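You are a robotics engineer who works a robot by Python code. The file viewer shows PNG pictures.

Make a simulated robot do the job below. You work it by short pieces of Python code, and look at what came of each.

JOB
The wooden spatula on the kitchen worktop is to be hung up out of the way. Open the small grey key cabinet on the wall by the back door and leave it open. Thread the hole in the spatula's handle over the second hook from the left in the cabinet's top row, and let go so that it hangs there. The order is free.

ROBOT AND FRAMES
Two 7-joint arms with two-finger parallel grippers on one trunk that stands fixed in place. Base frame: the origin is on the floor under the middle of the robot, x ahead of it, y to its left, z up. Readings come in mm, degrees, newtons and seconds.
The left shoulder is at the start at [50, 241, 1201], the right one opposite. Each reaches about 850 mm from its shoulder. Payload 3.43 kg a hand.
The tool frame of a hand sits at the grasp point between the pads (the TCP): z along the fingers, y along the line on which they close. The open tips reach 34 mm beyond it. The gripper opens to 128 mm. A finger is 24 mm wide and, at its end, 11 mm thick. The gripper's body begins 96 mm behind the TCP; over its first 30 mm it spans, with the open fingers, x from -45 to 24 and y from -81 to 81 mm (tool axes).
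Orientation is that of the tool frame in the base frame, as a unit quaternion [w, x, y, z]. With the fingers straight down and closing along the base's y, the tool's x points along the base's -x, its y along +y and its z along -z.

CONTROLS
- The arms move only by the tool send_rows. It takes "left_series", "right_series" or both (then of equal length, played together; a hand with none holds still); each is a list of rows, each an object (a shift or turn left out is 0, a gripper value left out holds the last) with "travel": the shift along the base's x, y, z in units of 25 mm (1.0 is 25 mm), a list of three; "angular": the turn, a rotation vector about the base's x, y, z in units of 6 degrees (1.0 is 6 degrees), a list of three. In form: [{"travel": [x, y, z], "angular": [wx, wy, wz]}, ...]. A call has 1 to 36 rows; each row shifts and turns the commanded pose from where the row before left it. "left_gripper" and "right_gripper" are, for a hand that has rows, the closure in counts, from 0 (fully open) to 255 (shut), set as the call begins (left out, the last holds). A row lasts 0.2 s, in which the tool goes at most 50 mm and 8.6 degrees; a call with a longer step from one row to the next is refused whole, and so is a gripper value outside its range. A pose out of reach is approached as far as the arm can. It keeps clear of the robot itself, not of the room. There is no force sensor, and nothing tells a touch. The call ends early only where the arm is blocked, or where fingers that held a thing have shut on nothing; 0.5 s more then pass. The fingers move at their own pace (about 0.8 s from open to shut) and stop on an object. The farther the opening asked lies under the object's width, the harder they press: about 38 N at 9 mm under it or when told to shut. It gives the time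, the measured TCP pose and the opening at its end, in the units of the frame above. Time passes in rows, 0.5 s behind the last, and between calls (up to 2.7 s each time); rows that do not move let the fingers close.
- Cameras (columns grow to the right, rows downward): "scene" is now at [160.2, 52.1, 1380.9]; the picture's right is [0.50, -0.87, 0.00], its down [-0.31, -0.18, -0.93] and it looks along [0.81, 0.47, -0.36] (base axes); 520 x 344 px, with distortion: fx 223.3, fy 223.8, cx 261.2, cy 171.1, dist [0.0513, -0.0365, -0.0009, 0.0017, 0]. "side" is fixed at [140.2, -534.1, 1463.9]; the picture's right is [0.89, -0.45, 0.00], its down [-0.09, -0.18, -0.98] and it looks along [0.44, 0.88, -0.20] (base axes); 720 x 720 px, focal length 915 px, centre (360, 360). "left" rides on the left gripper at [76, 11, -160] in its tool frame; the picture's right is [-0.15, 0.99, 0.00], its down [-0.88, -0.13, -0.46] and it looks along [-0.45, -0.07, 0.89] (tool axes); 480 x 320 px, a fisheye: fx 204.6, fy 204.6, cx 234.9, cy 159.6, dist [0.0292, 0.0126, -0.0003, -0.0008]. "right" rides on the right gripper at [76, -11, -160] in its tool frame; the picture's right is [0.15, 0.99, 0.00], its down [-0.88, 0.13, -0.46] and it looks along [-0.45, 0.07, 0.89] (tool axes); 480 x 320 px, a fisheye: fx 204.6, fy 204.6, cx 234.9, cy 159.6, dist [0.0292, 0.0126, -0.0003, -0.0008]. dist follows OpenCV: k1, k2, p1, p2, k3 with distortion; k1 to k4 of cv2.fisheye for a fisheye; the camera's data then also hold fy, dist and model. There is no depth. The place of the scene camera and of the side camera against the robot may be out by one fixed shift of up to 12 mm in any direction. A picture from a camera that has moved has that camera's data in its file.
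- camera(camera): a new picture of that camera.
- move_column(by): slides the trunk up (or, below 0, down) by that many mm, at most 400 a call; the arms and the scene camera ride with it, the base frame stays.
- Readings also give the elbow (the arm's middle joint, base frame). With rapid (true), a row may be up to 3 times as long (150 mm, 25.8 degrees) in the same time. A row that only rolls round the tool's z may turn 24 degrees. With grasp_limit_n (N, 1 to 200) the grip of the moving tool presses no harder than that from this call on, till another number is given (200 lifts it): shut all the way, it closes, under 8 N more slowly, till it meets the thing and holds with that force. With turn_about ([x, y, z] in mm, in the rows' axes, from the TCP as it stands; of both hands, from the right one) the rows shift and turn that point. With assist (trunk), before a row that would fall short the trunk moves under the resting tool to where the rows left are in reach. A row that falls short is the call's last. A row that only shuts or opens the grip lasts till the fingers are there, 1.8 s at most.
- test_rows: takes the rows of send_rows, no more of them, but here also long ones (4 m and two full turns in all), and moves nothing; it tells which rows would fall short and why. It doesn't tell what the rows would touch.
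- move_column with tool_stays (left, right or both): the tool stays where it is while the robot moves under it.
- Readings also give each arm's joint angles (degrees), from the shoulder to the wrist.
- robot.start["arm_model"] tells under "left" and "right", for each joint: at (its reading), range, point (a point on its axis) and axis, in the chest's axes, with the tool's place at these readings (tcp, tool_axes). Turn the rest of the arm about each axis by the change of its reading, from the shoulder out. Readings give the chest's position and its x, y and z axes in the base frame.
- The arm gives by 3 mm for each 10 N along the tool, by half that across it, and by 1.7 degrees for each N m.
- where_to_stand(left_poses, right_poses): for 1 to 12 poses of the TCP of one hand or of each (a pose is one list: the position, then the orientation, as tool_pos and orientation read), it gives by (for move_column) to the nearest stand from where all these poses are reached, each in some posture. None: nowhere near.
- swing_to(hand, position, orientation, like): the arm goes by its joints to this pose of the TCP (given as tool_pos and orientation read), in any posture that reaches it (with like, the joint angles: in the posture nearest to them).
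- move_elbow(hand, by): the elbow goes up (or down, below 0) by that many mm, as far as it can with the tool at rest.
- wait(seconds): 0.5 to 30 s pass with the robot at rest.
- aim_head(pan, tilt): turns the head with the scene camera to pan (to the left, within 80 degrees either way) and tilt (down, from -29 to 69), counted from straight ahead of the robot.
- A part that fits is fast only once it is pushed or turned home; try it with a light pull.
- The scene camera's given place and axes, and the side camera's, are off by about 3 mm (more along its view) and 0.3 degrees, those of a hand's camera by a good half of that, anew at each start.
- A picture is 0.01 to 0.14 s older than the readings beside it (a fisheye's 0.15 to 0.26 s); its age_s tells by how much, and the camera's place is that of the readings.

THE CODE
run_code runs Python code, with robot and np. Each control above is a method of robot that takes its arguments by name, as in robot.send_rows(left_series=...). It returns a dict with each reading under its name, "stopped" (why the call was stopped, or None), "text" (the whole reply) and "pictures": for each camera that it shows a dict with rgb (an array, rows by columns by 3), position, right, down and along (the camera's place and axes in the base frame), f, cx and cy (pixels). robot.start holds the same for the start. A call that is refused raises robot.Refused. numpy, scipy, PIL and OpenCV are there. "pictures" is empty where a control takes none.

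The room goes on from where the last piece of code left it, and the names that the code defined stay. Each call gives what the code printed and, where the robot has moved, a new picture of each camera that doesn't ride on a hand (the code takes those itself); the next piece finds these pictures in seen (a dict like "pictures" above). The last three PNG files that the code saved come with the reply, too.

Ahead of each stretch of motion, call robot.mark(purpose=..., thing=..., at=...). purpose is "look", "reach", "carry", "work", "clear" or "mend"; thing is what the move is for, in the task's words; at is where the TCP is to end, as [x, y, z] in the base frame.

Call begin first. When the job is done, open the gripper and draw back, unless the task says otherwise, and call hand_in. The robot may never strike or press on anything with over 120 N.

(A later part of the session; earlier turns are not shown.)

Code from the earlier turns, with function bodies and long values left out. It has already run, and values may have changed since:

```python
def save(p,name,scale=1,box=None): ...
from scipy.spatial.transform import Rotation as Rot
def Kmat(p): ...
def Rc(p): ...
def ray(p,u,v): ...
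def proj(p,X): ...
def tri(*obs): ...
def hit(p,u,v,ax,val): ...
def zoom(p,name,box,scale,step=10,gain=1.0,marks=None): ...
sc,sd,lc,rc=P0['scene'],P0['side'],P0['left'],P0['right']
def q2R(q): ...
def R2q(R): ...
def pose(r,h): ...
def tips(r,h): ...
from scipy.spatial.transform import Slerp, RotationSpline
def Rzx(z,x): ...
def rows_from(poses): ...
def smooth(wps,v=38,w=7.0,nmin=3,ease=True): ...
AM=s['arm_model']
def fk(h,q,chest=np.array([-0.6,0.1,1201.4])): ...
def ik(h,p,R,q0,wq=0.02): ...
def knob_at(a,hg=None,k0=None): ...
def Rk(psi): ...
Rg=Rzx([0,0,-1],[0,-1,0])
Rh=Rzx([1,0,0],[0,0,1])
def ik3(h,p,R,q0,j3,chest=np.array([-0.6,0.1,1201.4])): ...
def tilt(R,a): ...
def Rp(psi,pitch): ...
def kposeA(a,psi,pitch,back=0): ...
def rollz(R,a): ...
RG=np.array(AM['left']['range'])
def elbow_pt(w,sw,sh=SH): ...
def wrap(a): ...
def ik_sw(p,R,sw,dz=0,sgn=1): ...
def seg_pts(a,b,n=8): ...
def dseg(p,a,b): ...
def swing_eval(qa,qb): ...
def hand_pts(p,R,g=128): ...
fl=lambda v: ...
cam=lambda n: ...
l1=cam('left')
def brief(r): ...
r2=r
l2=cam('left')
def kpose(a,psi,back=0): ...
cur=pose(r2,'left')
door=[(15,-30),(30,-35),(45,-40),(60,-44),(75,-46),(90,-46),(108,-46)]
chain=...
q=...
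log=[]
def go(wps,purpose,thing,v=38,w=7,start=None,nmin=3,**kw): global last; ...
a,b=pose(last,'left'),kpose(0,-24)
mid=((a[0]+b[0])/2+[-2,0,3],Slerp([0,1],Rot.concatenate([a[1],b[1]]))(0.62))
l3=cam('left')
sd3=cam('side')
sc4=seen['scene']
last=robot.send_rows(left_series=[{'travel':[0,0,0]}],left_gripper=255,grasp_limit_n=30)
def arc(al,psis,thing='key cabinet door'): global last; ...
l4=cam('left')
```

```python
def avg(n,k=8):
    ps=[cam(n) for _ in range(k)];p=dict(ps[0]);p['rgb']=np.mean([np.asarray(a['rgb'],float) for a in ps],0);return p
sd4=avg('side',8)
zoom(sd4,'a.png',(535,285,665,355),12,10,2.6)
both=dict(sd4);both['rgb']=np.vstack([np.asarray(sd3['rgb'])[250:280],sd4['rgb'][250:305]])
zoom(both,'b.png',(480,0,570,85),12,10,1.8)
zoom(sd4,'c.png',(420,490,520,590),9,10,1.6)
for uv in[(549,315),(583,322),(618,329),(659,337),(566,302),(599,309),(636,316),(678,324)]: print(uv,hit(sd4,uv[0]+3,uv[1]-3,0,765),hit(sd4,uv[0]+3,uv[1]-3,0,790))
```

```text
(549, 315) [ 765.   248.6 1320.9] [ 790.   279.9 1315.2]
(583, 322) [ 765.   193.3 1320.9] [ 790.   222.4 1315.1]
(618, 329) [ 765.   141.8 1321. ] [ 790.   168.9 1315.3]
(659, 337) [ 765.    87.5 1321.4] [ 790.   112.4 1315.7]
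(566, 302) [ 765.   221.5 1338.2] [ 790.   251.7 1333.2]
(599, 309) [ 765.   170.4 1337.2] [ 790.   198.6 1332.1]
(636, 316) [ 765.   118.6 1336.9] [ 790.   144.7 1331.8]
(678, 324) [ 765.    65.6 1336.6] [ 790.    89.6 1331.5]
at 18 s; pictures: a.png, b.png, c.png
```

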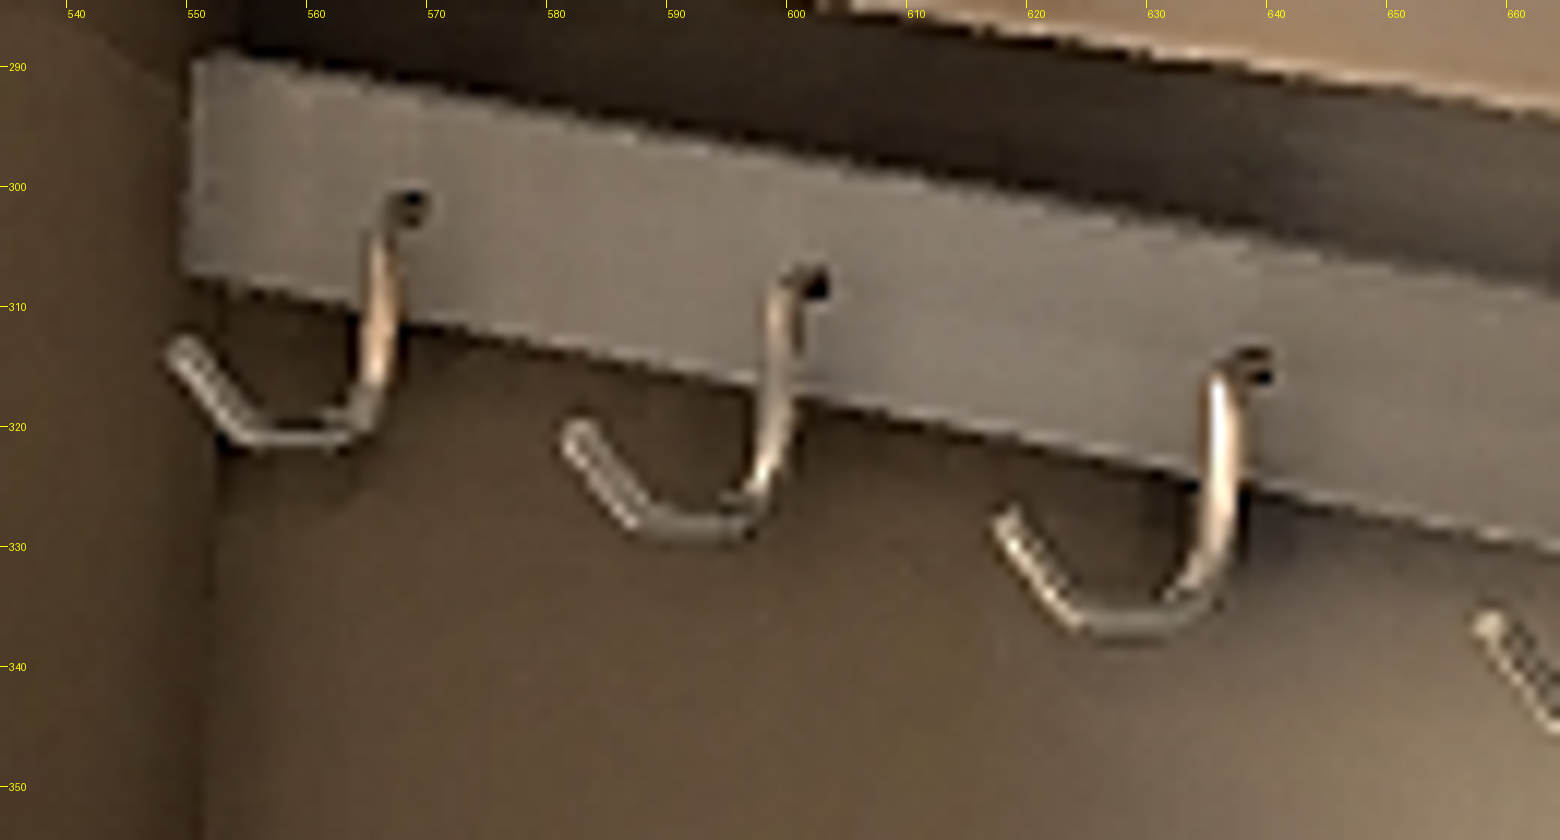

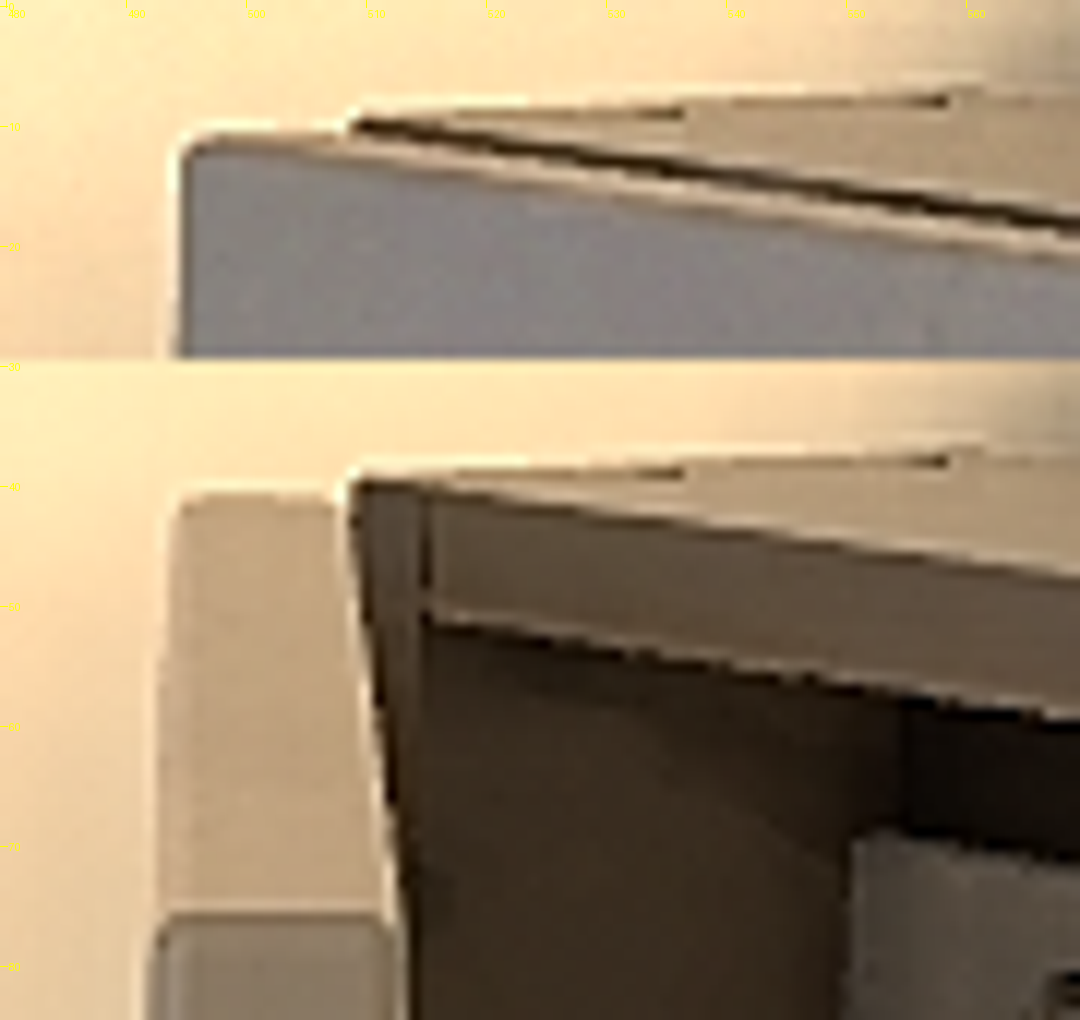

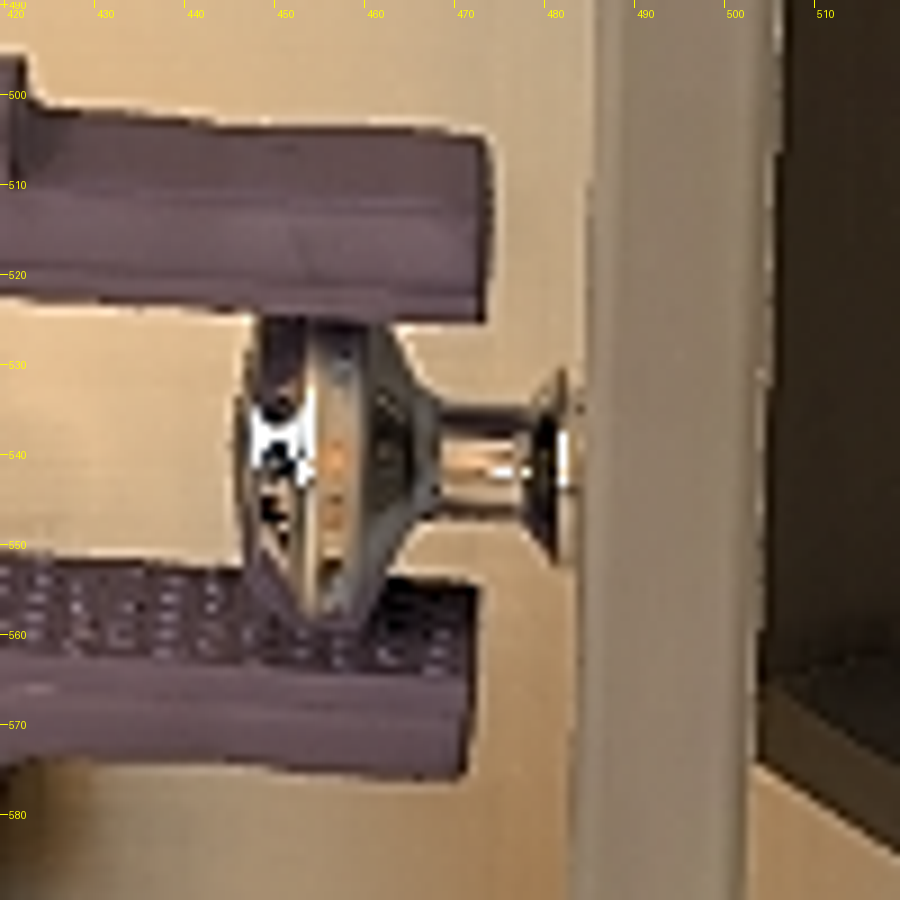

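```python
print('crank',tri((sc4,55,322),(rc,398,61)),'label',tri((sc4,33,263),(rc,431,78)),'body corner',tri((sc4,68,251),(rc,426,88)),'spout',tri((sc4,103,225),(rc,428,115),(lc,394,11)))
hinge=np.array([710,279,0.])
pcur,Rcur=pose(last,'left');print(pcur+Rcur.apply([0,0,21]),knob_at(35))
def sim(q,ps,every=4,show=True):
    out=[]
    for i,(p,R) in enumerate(ps):
        q,e=ik('left',p,R,q);c=fk('left',q)[2];out.append((q,e,c))
        if show and (i%every==0 or i==len(ps)-1): print('  ',np.round(p),q.round(),round(e,1),'elb',c[3].round(),'wr',c[5].round())
    return q if show else out
qn=np.array(last['left_joint angles'])
for prof in ([-34,-40,-40,-40],[-34,-55,-62,-55],[-34,-32,-32,-35]):
    al=np.arange(35,109,3.65);print(prof)
    ps=[kpose(a,np.interp(a,[35,60,85,108],prof)) for a in al]
    sim(qn,ps,5)
    q,e,ok=ik_sw(*ps[10],3,0,-1);print(' from bottom at',al[10]);sim(q,ps[10:],5)
```

```text
crank (array([ 93.6, 490.7, 988.6]), [1.1, 1.1]) label (array([  95.3,  632.6, 1023.3]), [5.6, 5.6]) body corner (array([ 146.4,  580.2, 1053.6]), [1.3, 1.3]) spout (array([ 221.6,  638.7, 1046.7]), [3.0, 4.3, 1.6])
[ 547.33548144   85.70258401 1164.2862556 ] [ 545.59387595   83.43127455 1164.        ]
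[-34, -40, -40, -40]
   [ 528.   95. 1164.] [ 21.  17. -12. 132.  33. -54.  92.] 0.0 elb [173. 330. 931.] wr [ 333.  227. 1164.]
   [ 476.  158. 1164.] [  9.  31.   4. 139.  57. -50.  86.] 0.0 elb [112. 403. 944.] wr [ 291.  304. 1164.]
   [ 445.  233. 1164.] [ -3.  36.  25. 137.  85. -51.  69.] 0.0 elb [ 53. 431. 955.] wr [ 265.  385. 1164.]
   [ 439.  314. 1164.] [ -6.  36.  39. 127. 102. -60.  56.] 0.0 elb [ 42. 434. 958.] wr [ 259.  466. 1164.]
   [ 459.  393. 1164.] [ -0.  41.  42. 110. 110. -68.  46.] 0.0 elb [ 63. 454. 975.] wr [ 278.  544. 1164.]
 from bottom at 71.49999999999999
   [ 445.  233. 1164.] [ 11.  11.  32. 137.  76. -80.  64.] 0.0 elb [126. 310. 908.] wr [ 265.  385. 1164.]
   [ 439.  314. 1164.] [ 12.  18.  44. 127.  89. -85.  58.] 0.0 elb [126. 349. 920.] wr [ 259.  466. 1164.]
   [ 459.  393. 1164.] [ 17.  26.  48. 110.  94. -89.  51.] 0.0 elb [142. 390. 945.] wr [ 278.  544. 1164.]
[-34, -55, -62, -55]
   [ 528.   95. 1164.] [ 21.  17. -12. 132.  33. -54.  92.] 0.0 elb [173. 330. 931.] wr [ 333.  227. 1164.]
   [ 479.  161. 1164.] [ 12.  35.   6. 130.  82. -51.  69.] 0.0 elb [122. 419. 957.] wr [ 325.  340. 1164.]
   [ 450.  237. 1164.] [  8.  37.  23. 120. 109. -66.  50.] 0.0 elb [103. 434. 963.] wr [ 326.  438. 1164.]
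   [ 445.  319. 1164.] [  9.  41.  31. 106. 119. -79.  42.] 0.0 elb [104. 451. 979.] wr [ 329.  524. 1164.]
   [ 463.  396. 1164.] [ 12.  45.  34.  93. 120. -83.  37.] 0.0 elb [108. 468. 998.] wr [ 328.  590. 1164.]
 from bottom at 71.49999999999999
   [ 450.  237. 1164.] [ 20.  17.  32. 120.  94. -89.  55.] 0.0 elb [165. 340. 930.] wr [ 326.  438. 1164.]
   [ 445.  319. 1164.] [ 23.  25.  39. 106. 104. -98.  49.] 0.0 elb [170. 382. 952.] wr [ 329.  524. 1164.]
   [ 463.  396. 1164.] [  25.   31.   43.   93.  103. -100.   44.] 0.0 elb [173. 414. 975.] wr [ 328.  590. 1164.]
[-34, -32, -32, -35]
   [ 528.   95. 1164.] [ 21.  17. -12. 132.  33. -54.  92.] 0.0 elb [173. 330. 931.] wr [ 333.  227. 1164.]
   [ 475.  156. 1164.] [  9.  26.   1. 143.  44. -54.  92.] 0.0 elb [113. 380. 931.] wr [ 276.  283. 1164.]
   [ 444.  231. 1164.] [ -3.  30.  24. 144.  68. -53.  80.] 0.0 elb [ 53. 403. 936.] wr [ 244.  356. 1164.]
   [ 438.  312. 1164.] [ -7.  32.  40. 134.  90. -58.  64.] 0.0 elb [ 34. 416. 945.] wr [ 239.  439. 1164.]
   [ 458.  391. 1164.] [ -1.  37.  44. 116. 103. -66.  51.] 0.0 elb [ 59. 440. 962.] wr [ 264.  526. 1164.]
 from bottom at 71.49999999999999
   [ 444.  231. 1164.] [  8.   8.  29. 144.  65. -76.  69.] 0.0 elb [111. 295. 902.] wr [ 244.  356. 1164.]
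   [ 438.  312. 1164.] [  9.  15.  44. 134.  82. -80.  62.] 0.0 elb [110. 337. 912.] wr [ 239.  439. 1164.]
   [ 458.  391. 1164.] [ 14.  24.  48. 116.  91. -85.  53.] 0.0 elb [131. 382. 937.] wr [ 264.  526. 1164.]
at 18 s; pictures: none, as the robot has not moved
```

```python
def fkJ(q,dz=0):
    m=AM['left'];R=np.eye(3);t=np.zeros(3);pts=[];axs=[];chest=np.array([0.2,0.1,1201.4+dz])
    for i in range(7):
        a=AX[i];p=PT[i];pts.append(R@p+t+chest);axs.append(R@a)
        th=np.radians(q[i]-m['at'][i]);K=KK[i];Ri=np.eye(3)+np.sin(th)*K+(1-np.cos(th))*K@K
        t=R@(p-Ri@p)+t;R=R@Ri
    tcp=R@np.array(m['tcp'])+t+chest;pts=np.array(pts);axs=np.array(axs)
    return tcp,R@TA,pts,np.vstack([np.cross(axs,tcp-pts).T/1000,axs.T])
AX=np.array(AM['left']['axis']);AX/=np.linalg.norm(AX,axis=1)[:,None];PT=np.array(AM['left']['point'])
KK=[np.array([[0,-a[2],a[1]],[a[2],0,-a[0]],[-a[1],a[0],0]]) for a in AX];TA=Rot.from_matrix(np.array(AM['left']['tool_axes']).T).as_matrix()
def dik(q,p,R,dz=0):
    q=q.copy();Rm=R.as_matrix()
    for it in range(14):
        t,M,c,J=fkJ(q,dz);e=np.r_[(p-t)/1000,Rot.from_matrix(Rm@M.T).as_rotvec()]
        if np.linalg.norm(e)<2e-4:break
        free=np.ones(7,bool)
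        for k in range(3):
            Jf=J*free;dq=np.degrees(Jf.T@np.linalg.solve(Jf@Jf.T+1e-5*np.eye(6),e))
            bad=((q>=RG[:,1]-1e-6)&(dq>0))|((q<=RG[:,0]+1e-6)&(dq<0))
            if not bad.any():break
            free&=~bad
        dq*=min(1,4/np.abs(dq).max());q=np.clip(q+dq,RG[:,0],RG[:,1])
    return q,np.linalg.norm(e),c
def swv(c):
    sh,e,w=c[1],c[3],c[5];u=(w-sh)/np.linalg.norm(w-sh);dn=np.array([0,0,-1.]);dn-=u*(dn@u);dn/=np.linalg.norm(dn)
    return np.degrees(np.arctan2((e-sh)@np.cross(u,dn),(e-sh)@dn))
CR=(np.array([94,465,989.]),np.array([94,570,989.]))
def crank_cl(c): return min(dseg(a,*CR) for a in np.vstack([seg_pts(c[1],c[3]),seg_pts(c[3],c[5])]))-75
def sim(q,ps,every=4,show=True,dz=0):
    q=np.array(q,float);out=[]
    for i,(p,R) in enumerate(ps):
        q,e,c=dik(q,np.array(p),R,dz);out.append((q,e,c))
        if show and (i%every==0 or i==len(ps)-1): print('  ',np.round(p),q.round(),round(e,3),'sw',round(swv(c)),'elb',c[3].round(),'wr',c[5].round(),'crank',round(crank_cl(c)))
    return q if show else out
for b,ps,a in log:
    print(sim(b['left_joint angles'],ps,show=False)[-1][0].round(1),a['left_joint angles'])
qb,_,_=ik_sw(*kpose(35,-34),0,0,-1)
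al=np.arange(35,109,3.65)
for prof in ([-34,-40,-40,-40],[-34,-55,-62,-55],[-34,-65,-50,-35],[-34,-34,-30,-60]):
    print(prof);sim(qb,[kpose(a,np.interp(a,[35,60,85,108],prof)) for a in al],5)
Rgt=tilt(Rg,20);pg=np.array([385,625,909.])-Rgt.apply([0,0,27])
for sw in (-20,-45,-70):
    q,_,ok=ik_sw(*kpose(108,-40,40),sw,0,-1);print(sw,ok)
    sim(q,smooth([kpose(108,-40,40),(pg+[0,-40,50],Rgt),(pg,Rgt)]),5)
```

```text
[ 36.9  -0.8 -19.9 100.9  10.2 -45.3  94.1] [37.0, -0.8, -19.7, 100.8, 10.4, -45.3, 93.8]
[ 21.   18.6 -12.  131.5  34.1 -53.4  92.2] [21.2, 18.6, -11.6, 131.3, 35.7, -53.6, 91.3]
[-34, -40, -40, -40]
   [ 528.   95. 1164.] [ 18.  -1.  -3. 132.  35. -65.  74.] 0.0 sw 0 elb [167. 235. 913.] wr [ 333.  227. 1164.] crank 156
   [ 476.  158. 1164.] [ 12.   9.  12. 139.  57. -69.  71.] 0.0 sw 6 elb [135. 293. 907.] wr [ 291.  304. 1164.] crank 111
   [ 445.  233. 1164.] [  8.  16.  30. 137.  78. -74.  65.] 0.0 sw 10 elb [109. 337. 912.] wr [ 265.  385. 1164.] crank 54
   [ 439.  314. 1164.] [  8.  22.  42. 127.  92. -79.  58.] 0.0 sw 10 elb [105. 370. 924.] wr [ 259.  466. 1164.] crank 12
   [ 459.  393. 1164.] [ 13.  29.  46. 110.  98. -84.  50.] 0.0 sw 10 elb [122. 406. 948.] wr [ 278.  544. 1164.] crank -11
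[-34, -55, -62, -55]
   [ 528.   95. 1164.] [ 18.  -1.  -3. 132.  35. -65.  74.] 0.0 sw 0 elb [167. 235. 913.] wr [ 333.  227. 1164.] crank 156
   [ 479.  161. 1164.] [ 16.  14.  15. 130.  74. -72.  63.] 0.0 sw 8 elb [153. 319. 919.] wr [ 325.  340. 1164.] crank 91
   [ 450.  237. 1164.] [ 16.  22.  29. 120.  98. -83.  54.] 0.0 sw 10 elb [148. 365. 934.] wr [ 326.  438. 1164.] crank 47
   [ 445.  319. 1164.] [ 19.  29.  37. 106. 108. -92.  48.] 0.0 sw 10 elb [151. 402. 955.] wr [ 329.  524. 1164.] crank 17
   [ 463.  396. 1164.] [ 21.  35.  40.  94. 108. -95.  42.] 0.0 sw 10 elb [155. 429. 977.] wr [ 328.  590. 1164.] crank -4
[-34, -65, -50, -35]
   [ 528.   95. 1164.] [ 18.  -1.  -3. 132.  35. -65.  74.] 0.0 sw 0 elb [167. 235. 913.] wr [ 333.  227. 1164.] crank 156
   [ 481.  162. 1164.] [ 20.  16.  16. 123.  84. -76.  58.] 0.0 sw 9 elb [168. 330. 928.] wr [ 351.  359. 1164.] crank 85
   [ 450.  237. 1164.] [ 16.  22.  29. 120.  98. -83.  54.] 0.0 sw 10 elb [148. 364. 933.] wr [ 326.  438. 1164.] crank 47
   [ 441.  316. 1164.] [ 12.  24.  41. 120.  98. -84.  54.] 0.0 sw 10 elb [121. 380. 933.] wr [ 280.  488. 1164.] crank 14
   [ 458.  391. 1164.] [ 11.  27.  47. 116.  93. -81.  53.] 0.0 sw 9 elb [117. 393. 939.] wr [ 264.  526. 1164.] crank -4
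[-34, -34, -30, -60]
   [ 528.   95. 1164.] [ 18.  -1.  -3. 132.  35. -65.  74.] 0.0 sw 0 elb [167. 235. 913.] wr [ 333.  227. 1164.] crank 156
   [ 475.  156. 1164.] [ 11.   6.  10. 142.  49. -69.  74.] 0.0 sw 4 elb [130. 279. 904.] wr [ 280.  288. 1164.] crank 122
   [ 444.  231. 1164.] [  6.  13.  28. 144.  67. -71.  71.] 0.0 sw 9 elb [ 97. 319. 904.] wr [ 244.  356. 1164.] crank 68
   [ 438.  313. 1164.] [  6.  21.  42. 131.  88. -76.  61.] 0.0 sw 11 elb [ 96. 365. 920.] wr [ 248.  452. 1164.] crank 13
   [ 464.  397. 1164.] [ 24.  38.  37.  88. 112. -97.  39.] 0.0 sw 12 elb [160. 441. 991.] wr [ 346.  602. 1164.] crank -5
-20 True
   [ 428.  418. 1164.] [  32.   18.   61.  109.   86. -112.   51.] 0.0 sw -20 elb [211. 352. 960.] wr [ 247.  570. 1164.] crank 65
   [ 407.  437. 1143.] [  23.   34.   52.  120.   76. -115.   70.] 0.0 sw 0 elb [160. 426. 977.] wr [ 220.  529. 1254.] crank 3
   [ 390.  499. 1074.] [   9.   55.   37.  118.   64. -115.   84.] 0.0 sw 34 elb [  92.  504. 1040.] wr [ 274.  494. 1279.] crank -24
   [385. 585. 973.] [  16.   68.    1.   99.   49. -112.   91.] 0.0 sw 62 elb [ 102.  529. 1095.] wr [ 385.  505. 1195.] crank 32
   [385. 616. 934.] [  11.   67.    2.   93.   47. -104.   87.] 0.0 sw 64 elb [  92.  528. 1089.] wr [ 385.  535. 1156.] crank 25
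-45 False
   [ 428.  418. 1164.] [  34.   16.   63.  109.   84. -115.   51.] 0.0 sw -23 elb [222. 346. 965.] wr [ 247.  570. 1164.] crank 75
   [ 407.  437. 1143.] [  23.   34.   52.  120.   76. -115.   70.] 0.0 sw 0 elb [160. 426. 977.] wr [ 220.  529. 1254.] crank 3
   [ 390.  499. 1074.] [   9.   55.   37.  118.   64. -115.   84.] 0.0 sw 34 elb [  92.  504. 1040.] wr [ 274.  494. 1279.] crank -24
   [385. 585. 973.] [  16.   68.    1.   99.   49. -112.   91.] 0.0 sw 62 elb [ 102.  529. 1095.] wr [ 385.  505. 1195.] crank 32
   [385. 616. 934.] [  11.   67.    2.   93.   47. -104.   87.] 0.0 sw 64 elb [  92.  528. 1089.] wr [ 385.  535. 1156.] crank 25
-70 False
   [ 428.  418. 1164.] [  34.   16.   63.  109.   84. -115.   51.] 0.0 sw -23 elb [222. 346. 965.] wr [ 247.  570. 1164.] crank 75
   [ 407.  437. 1143.] [  23.   34.   52.  120.   76. -115.   70.] 0.0 sw 0 elb [160. 426. 977.] wr [ 220.  529. 1254.] crank 3
   [ 390.  499. 1074.] [   9.   55.   37.  118.   64. -115.   84.] 0.0 sw 34 elb [  92.  504. 1040.] wr [ 274.  494. 1279.] crank -24
   [385. 585. 973.] [  16.   68.    1.   99.   49. -112.   91.] 0.0 sw 62 elb [ 102.  529. 1095.] wr [ 385.  505. 1195.] crank 32
   [385. 616. 934.] [  11.   67.    2.   93.   47. -104.   87.] 0.0 sw 64 elb [  92.  528. 1089.] wr [ 385.  535. 1156.] crank 25
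at 18 s; pictures: none, as the robot has not moved
```

```python
def kpose2(a,psi,up=0,roll=0,back=0):
    R=Rot.from_euler('z',psi,degrees=True)*Rot.from_euler('y',-up,degrees=True)*Rot.from_euler('x',-roll,degrees=True)*Rk(0)
    return knob_at(a)-R.apply([0,0,21+back]),R
print(kpose2(0,0,0,20)[1].apply([1,0,0]))
for prof in ([-34,-45,-45,-35],[-34,-55,-60,-55]):
  for up,roll in((0,15),(15,0),(12,12),(20,20)):
    ps=[kpose2(a,np.interp(a,[35,60,85,108],prof),np.interp(a,[35,85],[0,up]),np.interp(a,[35,60],[0,roll])) for a in al]
    o=sim(qb,ps,show=False);print(prof,up,roll,[(round(swv(c)),round(crank_cl(c))) for q,e,c in o[::5]],o[-1][0].round(),o[-1][2][3].round(),max(e for q,e,c in o).round(3))
    o=sim(qn,ps,show=False);print('   from now',[(round(swv(c)),round(crank_cl(c))) for q,e,c in o[::5]])
print('reverse from grasp')
for tl in (20,30):
  Rgt=tilt(Rg,tl);pg=np.array([385,625,909.])-Rgt.apply([0,0,27])
  for sw in (-20,-35):
    q,_,ok=ik_sw(pg,Rgt,sw,0,-1);print(tl,sw,ok)
    R1=Rzx([.55,.35,-.75],[0,-1,0]);R2=Rzx([.95,0,-.3],[0,-1,0])
    sim(q,smooth([(pg,Rgt),(np.array([330,540,1170.])+R1.apply([0,0,236]),R1),(np.array([270,540,1150.])+R2.apply([0,0,236]),R2),kpose2(108,-35,12,12,30)]),5)
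```

```text
[ 0.         -0.93969262  0.34202014]
[-34, -45, -45, -35] 0 15 [(0, 156), (3, 120), (5, 67), (5, 28), (5, 10)] [ 14.  24.  48. 116.  91. -85.  68.] [130. 383. 937.] 0.0
   from now [(21, 86), (29, 8), (32, -32), (30, -48), (29, -61)]
[-34, -45, -45, -35] 15 0 [(0, 156), (7, 105), (10, 58), (10, 25), (10, 4)] [  6.  20.  46. 113. 105. -70.  38.] [ 93. 360. 918.] 0.0
   from now [(21, 86), (37, -21), (37, -25), (32, -36), (31, -58)]
[-34, -45, -45, -35] 12 12 [(0, 156), (4, 117), (6, 68), (7, 32), (6, 10)] [  9.  19.  48. 113. 100. -74.  54.] [107. 358. 919.] 0.0
   from now [(21, 86), (32, 0), (33, -17), (30, -35), (29, -55)]
[-34, -45, -45, -35] 20 20 [(0, 156), (2, 123), (4, 79), (4, 46), (4, 26)] [  8.  15.  48. 111. 106. -72.  54.] [106. 334. 910.] 0.0
   from now [(21, 86), (30, 12), (29, 1), (25, -8), (25, -31)]
[-34, -55, -60, -55] 0 15 [(0, 156), (5, 106), (6, 61), (6, 30), (6, 9)] [ 23.  33.  42.  94. 105. -98.  58.] [165. 421. 976.] 0.0
   from now [(21, 86), (32, -11), (31, -39), (30, -60), (29, -59)]
[-34, -55, -60, -55] 15 0 [(0, 156), (8, 95), (9, 57), (9, 32), (9, 12)] [ 17.  28.  42.  91. 117. -88.  34.] [143. 401. 951.] 0.0
   from now [(21, 86), (38, -35), (33, -29), (30, -40), (29, -53)]
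[-34, -55, -60, -55] 12 12 [(0, 156), (5, 105), (6, 64), (6, 36), (6, 17)] [ 19.  28.  43.  92. 113. -91.  48.] [151. 401. 955.] 0.0
   from now [(21, 86), (34, -17), (31, -25), (28, -40), (28, -56)]
[-34, -55, -60, -55] 20 20 [(0, 156), (4, 114), (4, 76), (3, 51), (4, 29)] [ 18.  24.  44.  90. 117. -89.  52.] [151. 381. 943.] 0.0
   from now [(21, 86), (33, -5), (28, -4), (25, -15), (25, -30)]
reverse from grasp
20 -20 True
   [385. 616. 934.] [  40.   13.   45.   93.  -36. -111.   25.] 0.0 sw -20 elb [255. 326. 984.] wr [ 385.  535. 1156.] crank 126
   [454. 623. 983.] [ 46.   8.  56. 102. -19. -98.  27.] 0.0 sw -33 elb [278. 302. 999.] wr [ 339.  540. 1172.] crank 151
   [ 493.  560. 1063.] [  55.    3.   72.  110.   10. -105.   21.] 0.0 sw -51 elb [ 307.  275. 1029.] wr [ 279.  544. 1161.] crank 156
   [ 468.  458. 1130.] [  44.    5.   72.  111.   59. -115.   45.] 0.0 sw -41 elb [267. 288. 984.] wr [ 252.  553. 1126.] crank 108
   [ 434.  408. 1153.] [  39.    3.   73.  113.   80. -115.   54.] 0.0 sw -38 elb [249. 274. 965.] wr [ 245.  540. 1104.] crank 92
20 -35 True
   [385. 616. 934.] [  49.    6.   54.   93.  -49. -103.   16.] 0.0 sw -35 elb [ 288.  292. 1009.] wr [ 385.  535. 1156.] crank 163
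   [454. 623. 983.] [ 55.   3.  64. 102. -28. -94.  17.] 0.0 sw -47 elb [ 309.  275. 1033.] wr [ 339.  540. 1172.] crank 182
   [ 493.  560. 1063.] [  65.    0.   79.  110.   -0. -106.   10.] 0.0 sw -63 elb [ 333.  262. 1074.] wr [ 279.  544. 1161.] crank 173
   [ 468.  458. 1130.] [  44.    5.   72.  111.   59. -115.   45.] 0.0 sw -41 elb [267. 288. 984.] wr [ 252.  553. 1126.] crank 108
   [ 434.  408. 1153.] [  39.    3.   73.  113.   80. -115.   54.] 0.0 sw -38 elb [249. 274. 965.] wr [ 245.  540. 1104.] crank 92
30 -20 True
   [385. 612. 932.] [  36.    7.   44.  100.  -42. -102.   26.] 0.0 sw -20 elb [243. 293. 964.] wr [ 385.  494. 1137.] crank 139
   [453. 623. 982.] [ 46.   7.  56. 102. -21. -97.  26.] 0.0 sw -34 elb [280. 295. 999.] wr [ 341.  535. 1170.] crank 156
   [ 493.  561. 1062.] [  56.    3.   72.  110.    9. -106.   20.] 0.0 sw -52 elb [ 310.  274. 1034.] wr [ 279.  545. 1161.] crank 158
   [ 468.  459. 1130.] [  44.    5.   72.  111.   59. -115.   45.] 0.0 sw -41 elb [267. 289. 984.] wr [ 252.  553. 1126.] crank 108
   [ 434.  408. 1153.] [  39.    3.   73.  113.   80. -115.   54.] 0.0 sw -38 elb [249. 274. 965.] wr [ 245.  540. 1104.] crank 92
30 -35 True
   [385. 612. 932.] [ 45.  -1.  53. 100. -52. -94.  18.] 0.0 sw -35 elb [277. 254. 990.] wr [ 385.  494. 1137.] crank 175
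   [453. 623. 982.] [ 55.   2.  64. 102. -30. -92.  16.] 0.0 sw -47 elb [ 310.  269. 1033.] wr [ 341.  535. 1170.] crank 185
   [ 493.  561. 1062.] [  66.    0.   79.  110.   -1. -106.    9.] 0.0 sw -64 elb [ 334.  261. 1078.] wr [ 279.  545. 1161.] crank 175
   [ 468.  459. 1130.] [  44.    5.   72.  111.   59. -115.   45.] 0.0 sw -41 elb [267. 289. 984.] wr [ 252.  553. 1126.] crank 108
   [ 434.  408. 1153.] [  39.    3.   73.  113.   80. -115.   54.] 0.0 sw -38 elb [249. 274. 965.] wr [ 245.  540. 1104.] crank 92
at 18 s; pictures: none, as the robot has not moved
```

```python
robot.mark(purpose='work',thing='key cabinet door',at=fl(last['left_tool_pos']))
last=robot.move_elbow(hand='left',by=-40);brief(last);print(last['text'][:300])
print(swv(fkJ(last['left_joint angles'])[2]))
```

```text
stopped None t 19.0 pos [ 529.9   97.8 1164.3] q [0.328, -0.328, 0.627, -0.625] z [ 0.822 -0.569 -0.003] gap 33.5 j [19.3, 6.6, -5.2, 131.4, 36.8, -61.1, 79.3] elb [169.5, 277.5, 917.6] chest [0.5, -0.8, 1200.3]
t: 19.0
left_tool_pos: [529.9, 97.8, 1164.3]
left_orientation: [0.328, -0.328, 0.627, -0.625]
left_finger_gap: 33.5
left_joint angles: [19.3, 6.6, -5.2, 131.4, 36.8, -61.1, 79.3]
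left_elbow: [169.5, 277.5, 917.6]
left hand out of reach, approached as far as the arm can: row 1
right_tool_pos: [306.6,
7.986782146374068
at 19 s; pictures: scene, side
```

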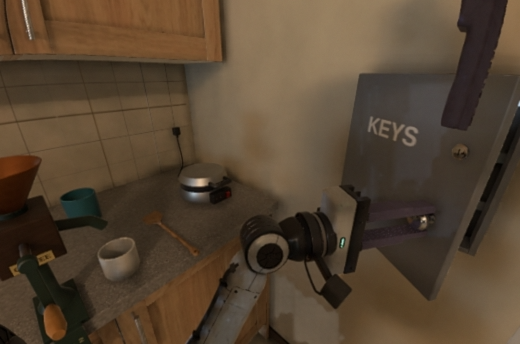

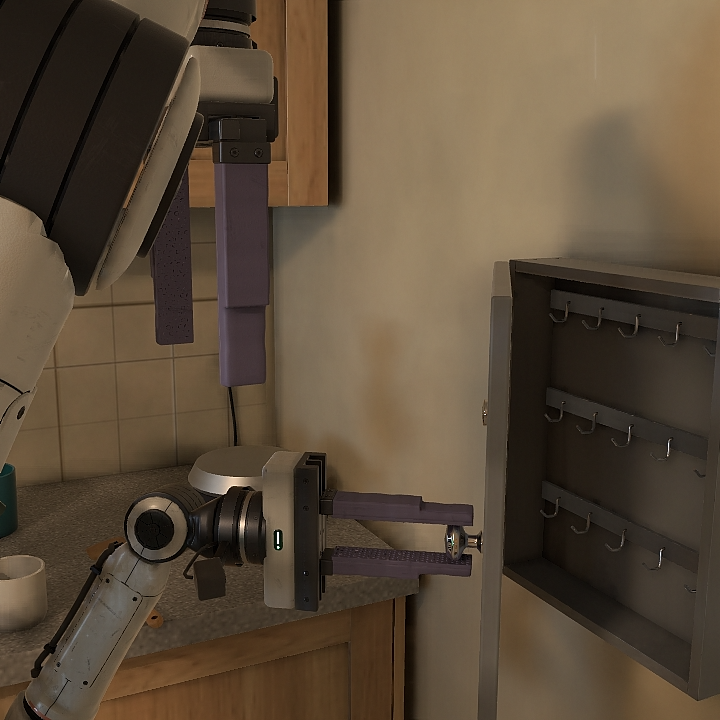

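```python
sc5=avg('scene',6);rc5=avg('right',6)
zoom(sc5,'a.png',(0,230,120,344),8,10,2.2);zoom(rc5,'b.png',(365,40,445,100),12,10,1.5)
qn=np.array(last['left_joint angles']);al=np.linspace(35,107,21)
for prof in ([-34,-35,-30,-22,-20],[-34,-42,-38,-28,-22]):
  for up,roll in((0,0),(0,12),(10,10),(15,15)):
    ps=[kpose2(a,np.interp(a,[35,60,75,90,107],prof),np.interp(a,[35,95],[0,up]),np.interp(a,[35,60],[0,roll])) for a in al]
    o=sim(qn,ps,show=False);print(prof,up,roll,[(round(swv(c)),round(crank_cl(c))) for q,e,c in o[::4]],o[-1][0].round(),o[-1][2][3].round(),max(q[3] for q,e,c in o).round())
    print('    ',robot.test_rows(left_series=rows_from(ps))['text'])
```

```text
[-34, -35, -30, -22, -20] 0 0 [(7, 133), (11, 97), (16, 56), (10, 56), (8, 39), (9, 11)] [  6.  20.  47. 131.  76. -73.  64.] [ 95. 359. 917.] 144.0
     every row is in reach
[-34, -35, -30, -22, -20] 0 12 [(7, 133), (9, 109), (11, 76), (4, 73), (3, 53), (3, 27)] [ 10.  16.  48. 131.  74. -77.  74.] [113. 344. 915.] 144.0
     every row is in reach
[-34, -35, -30, -22, -20] 10 10 [(7, 133), (9, 107), (13, 72), (15, 49), (16, 30), (17, -2)] [ -4.  19.  44. 129.  87. -54.  62.] [ 46. 355. 912.] 143.0
     every row is in reach
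[-34, -35, -30, -22, -20] 15 15 [(7, 133), (8, 113), (11, 80), (14, 56), (14, 38), (15, 7)] [ -4.  16.  43. 127.  92. -51.  59.] [ 43. 338. 906.] 142.0
     every row is in reach
[-34, -42, -38, -28, -22] 0 0 [(7, 133), (13, 84), (18, 39), (19, 14), (18, -1), (18, -20)] [  0.  26.  46. 129.  82. -65.  64.] [ 65. 391. 929.] 138.0
     every row is in reach
[-34, -42, -38, -28, -22] 0 12 [(7, 133), (11, 96), (13, 58), (14, 28), (14, 11), (14, -8)] [  3.  24.  46. 129.  80. -69.  75.] [ 80. 378. 924.] 138.0
     every row is in reach
[-34, -42, -38, -28, -22] 10 10 [(7, 133), (11, 94), (15, 56), (16, 35), (15, 20), (14, 0)] [ -2.  18.  45. 127.  89. -58.  60.] [ 56. 352. 911.] 137.0
     every row is in reach
[-34, -42, -38, -28, -22] 15 15 [(7, 133), (10, 100), (13, 63), (14, 42), (12, 32), (12, 10)] [ -2.  15.  45. 125.  93. -56.  58.] [ 56. 333. 905.] 137.0
     every row is in reach
at 19 s; pictures: scene, side, a.png, b.png
```

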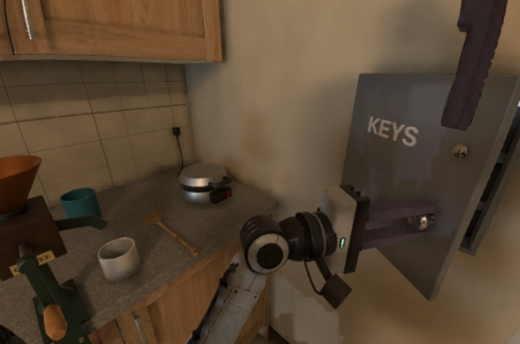

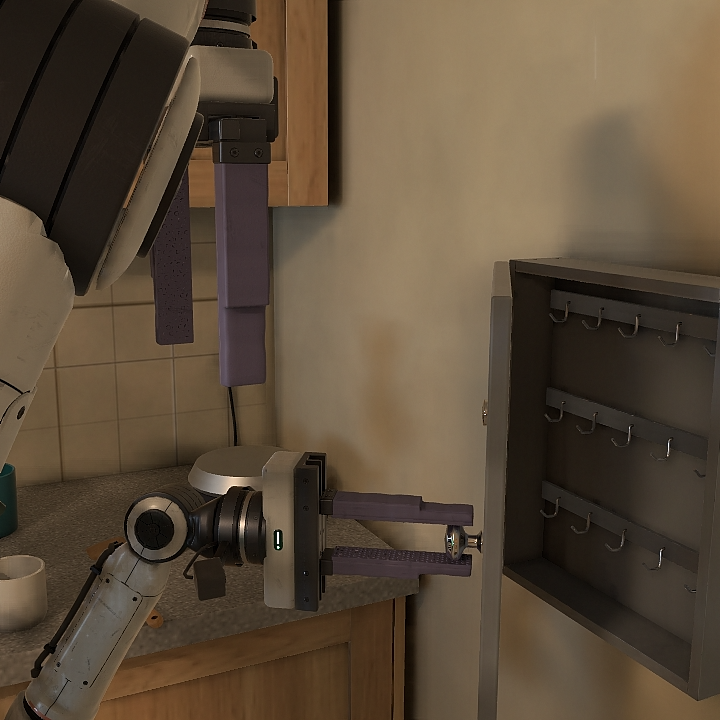

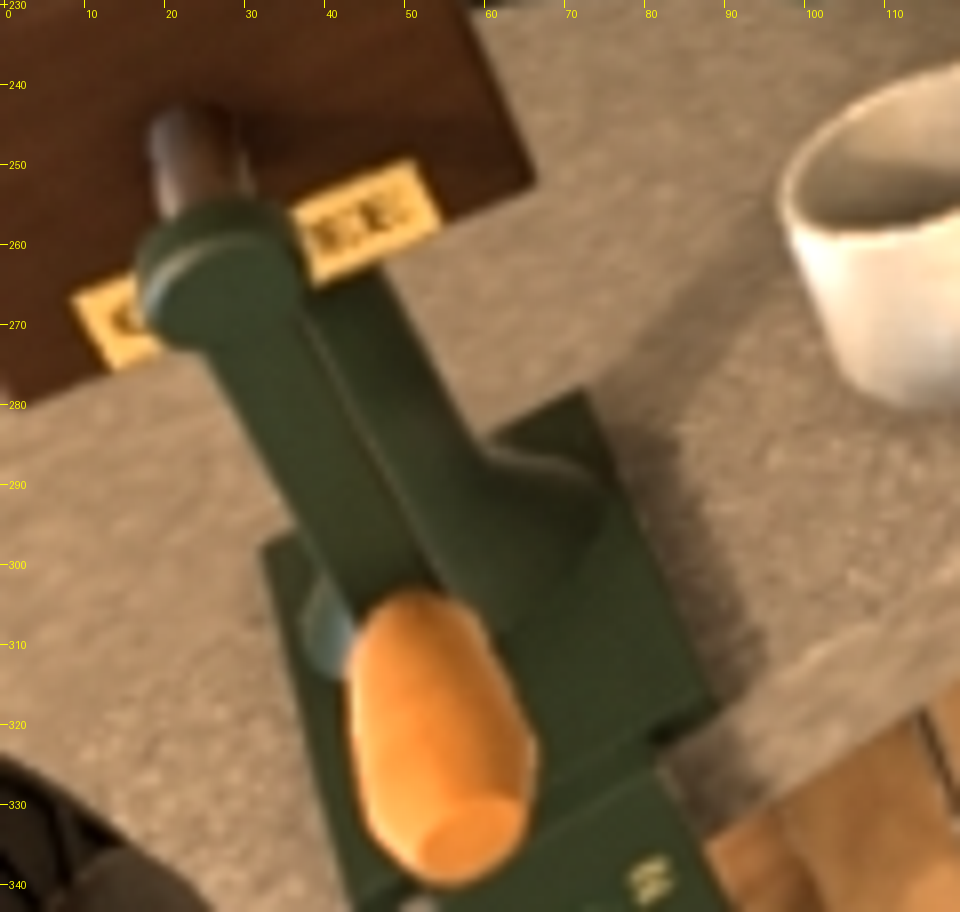

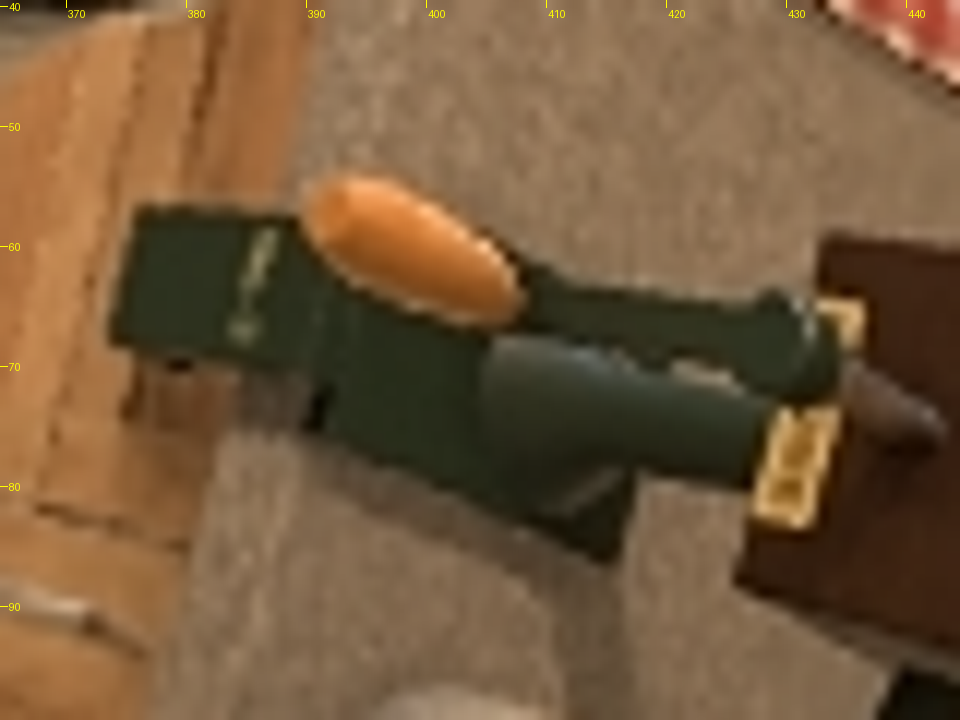

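```python
print('crank tip',tri((sc5,57.5,334),(rc5,391,57.3)),'hub',tri((sc5,27,266),(rc5,429,68)))
CR=(np.array([94,460,989.]),np.array([94,570,989.]))
def Rypr(psi,down,roll):
    return Rot.from_euler('z',psi,degrees=True)*Rot.from_euler('y',down,degrees=True)*Rot.from_euler('x',-roll,degrees=True)*Rk(0)
def wp(w,*a):
    R=Rypr(*a);return (np.array(w,float)+R.apply([0,0,236]),R)
cur=pose(last,'left');back=(cur[0]-cur[1].apply([0,0,32]),cur[1])
Rgt=tilt(Rg,20);pg=np.array([385,625,909.])-Rgt.apply([0,0,27]);pre=(pg+[0,-20,55],Rgt)
print((Rypr(90,70,-90)*Rgt.inv()).magnitude())
for name,ws in [('a',[wp([300,290,1170],5,35,10),wp([330,360,1200],60,58,0),wp([360,440,1215],80,68,-40)]),
                ('b',[wp([300,290,1170],5,35,30),wp([330,360,1200],60,58,20),wp([360,440,1215],80,68,-30)]),
                ('c',[wp([290,270,1150],20,15,20),wp([320,320,1190],75,45,0),wp([360,420,1215],90,68,-30)])]:
    ps=smooth([cur,back]+ws+[pre]);print(name,len(ps));sim(qn,ps,3)
    print(robot.test_rows(left_series=rows_from([cur,back]+ws+[pre]))['text'])
```

```text
crank tip (array([  95.1,  445.9, 1004.5]), [2.2, 2.2]) hub (array([  93.5,  524.4, 1092.8]), [0.5, 0.5])
2.289834988289385e-16
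a 27
   [ 530.   98. 1164.] [ 19.   7.  -5. 131.  37. -61.  79.] 0.0 sw 8 elb [171. 275. 917.] wr [ 336.  232. 1165.] crank 125
   [ 500.  149. 1155.] [ 16.   8.   1. 141.  33. -72.  88.] 0.0 sw 8 elb [155. 287. 912.] wr [ 292.  257. 1179.] crank 114
   [ 497.  227. 1092.] [ 13.   9.   5. 143.  20. -85.  98.] 0.0 sw 7 elb [137. 290. 907.] wr [ 279.  273. 1171.] crank 109
   [ 493.  304. 1036.] [ 14.  10.   8. 138.   9. -98. 104.] 0.0 sw 8 elb [145. 297. 911.] wr [ 299.  289. 1169.] crank 103
   [ 458.  377. 1015.] [  18.   12.   11.  136.   -2. -112.  112.] 0.0 sw 7 elb [161. 307. 919.] wr [ 306.  309. 1182.] crank 98
   [ 405.  444. 1003.] [  30.   -8.   28.  132.  -35. -115.   88.] 0.0 sw -20 elb [220. 209. 943.] wr [ 315.  343. 1195.] crank 177
   [380. 501. 998.] [  43.   -7.   40.  121.  -50. -115.   67.] 0.0 sw -30 elb [272. 218. 985.] wr [ 341.  406. 1210.] crank 187
   [376. 546. 995.] [  49.    0.   45.  110.  -53. -115.   43.] 0.0 sw -32 elb [ 292.  256. 1007.] wr [ 364.  462. 1215.] crank 177
   [380. 584. 991.] [  49.    7.   46.  101.  -49. -115.   23.] 0.0 sw -29 elb [ 291.  296. 1013.] wr [ 377.  503. 1212.] crank 159
   [385. 596. 989.] [  49.   10.   45.   97.  -47. -115.   17.] 0.0 sw -27 elb [ 289.  309. 1015.] wr [ 385.  515. 1211.] crank 152
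every row is in reach
b 32
   [ 530.   98. 1164.] [ 19.   7.  -5. 131.  37. -61.  79.] 0.0 sw 8 elb [171. 275. 917.] wr [ 336.  232. 1165.] crank 125
   [ 500.  143. 1159.] [ 15.   7.   1. 140.  33. -70.  88.] 0.0 sw 7 elb [151. 279. 910.] wr [ 293.  255. 1174.] crank 119
   [ 497.  206. 1113.] [ 12.   3.   5. 144.  20. -81. 100.] 0.0 sw 2 elb [136. 260. 904.] wr [ 276.  263. 1170.] crank 131
   [ 496.  268. 1057.] [ 12.   0.   9. 141.   9. -91. 109.] 0.0 sw -1 elb [135. 247. 903.] wr [ 284.  276. 1162.] crank 141
   [ 485.  333. 1027.] [  18.    1.   12.  137.   -2. -103.  118.] 0.0 sw -3 elb [165. 250. 913.] wr [ 305.  294. 1175.] crank 141
   [ 437.  404. 1010.] [  22.    2.   18.  136.  -15. -115.  120.] 0.0 sw -5 elb [182. 256. 921.] wr [ 305.  321. 1187.] crank 139
   [ 394.  465. 1000.] [  34.   -8.   31.  129.  -42. -115.  108.] 0.0 sw -23 elb [236. 209. 954.] wr [ 326.  358. 1199.] crank 180
   [379. 505. 998.] [  44.   -6.   41.  120.  -50. -115.   79.] 0.0 sw -31 elb [275. 220. 988.] wr [ 342.  411. 1211.] crank 187
   [375. 537. 995.] [  48.   -1.   45.  112.  -54. -115.   57.] 0.0 sw -33 elb [ 292.  247. 1006.] wr [ 362.  452. 1215.] crank 181
   [377. 568. 993.] [  49.    4.   46.  105.  -51. -115.   36.] 0.0 sw -31 elb [ 293.  278. 1011.] wr [ 370.  486. 1214.] crank 168
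   [384. 593. 990.] [  49.    9.   45.   98.  -48. -115.   19.] 0.0 sw -28 elb [ 290.  306. 1014.] wr [ 383.  512. 1212.] crank 154
   [385. 596. 989.] [  49.   10.   45.   97.  -47. -115.   17.] 0.0 sw -27 elb [ 289.  309. 1014.] wr [ 385.  515. 1211.] crank 151
every row is in reach
c 32
   [ 530.   98. 1164.] [ 19.   7.  -5. 131.  37. -61.  79.] 0.0 sw 8 elb [171. 275. 917.] wr [ 336.  232. 1165.] crank 125
   [ 504.  149. 1161.] [ 13.   6.   1. 140.  31. -66.  86.] 0.0 sw 6 elb [141. 274. 906.] wr [ 292.  253. 1166.] crank 121
   [ 504.  236. 1135.] [  9.  -1.   7. 144.  13. -69.  93.] 0.001 sw -2 elb [120. 236. 899.] wr [ 271.  263. 1157.] crank 147
   [ 504.  320. 1101.] [ 10.  -9.  11. 142.  -5. -72. 100.] 0.0 sw -11 elb [123. 197. 903.] wr [ 279.  270. 1149.] crank 172
   [ 485.  386. 1073.] [ 17. -13.  14. 139. -25. -82. 104.] 0.0 sw -16 elb [160. 177. 918.] wr [ 298.  275. 1166.] crank 186
   [ 408.  443. 1046.] [ 22. -11.  19. 140. -40. -99. 103.] 0.0 sw -17 elb [181. 186. 925.] wr [ 288.  295. 1184.] crank 183
   [ 363.  483. 1022.] [  28.   -7.   23.  132.  -54. -109.  102.] 0.0 sw -16 elb [210. 210. 937.] wr [ 321.  324. 1192.] crank 174
   [360. 502. 999.] [  43.   -7.   38.  121.  -58. -115.   78.] 0.0 sw -30 elb [271. 215. 984.] wr [ 348.  397. 1210.] crank 188
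   [362. 527. 993.] [  48.   -4.   45.  113.  -59. -115.   56.] 0.0 sw -34 elb [ 291.  234. 1005.] wr [ 361.  440. 1213.] crank 187
   [370. 558. 990.] [  49.    2.   46.  107.  -54. -115.   36.] 0.0 sw -32 elb [ 292.  267. 1008.] wr [ 369.  474. 1211.] crank 172
   [383. 591. 989.] [  49.    9.   45.   99.  -48. -115.   19.] 0.0 sw -28 elb [ 290.  303. 1014.] wr [ 383.  510. 1211.] crank 155
   [385. 596. 989.] [  49.   10.   45.   97.  -48. -115.   17.] 0.0 sw -28 elb [ 290.  308. 1015.] wr [ 385.  515. 1211.] crank 152
every row is in reach
at 19 s; pictures: scene, side
```

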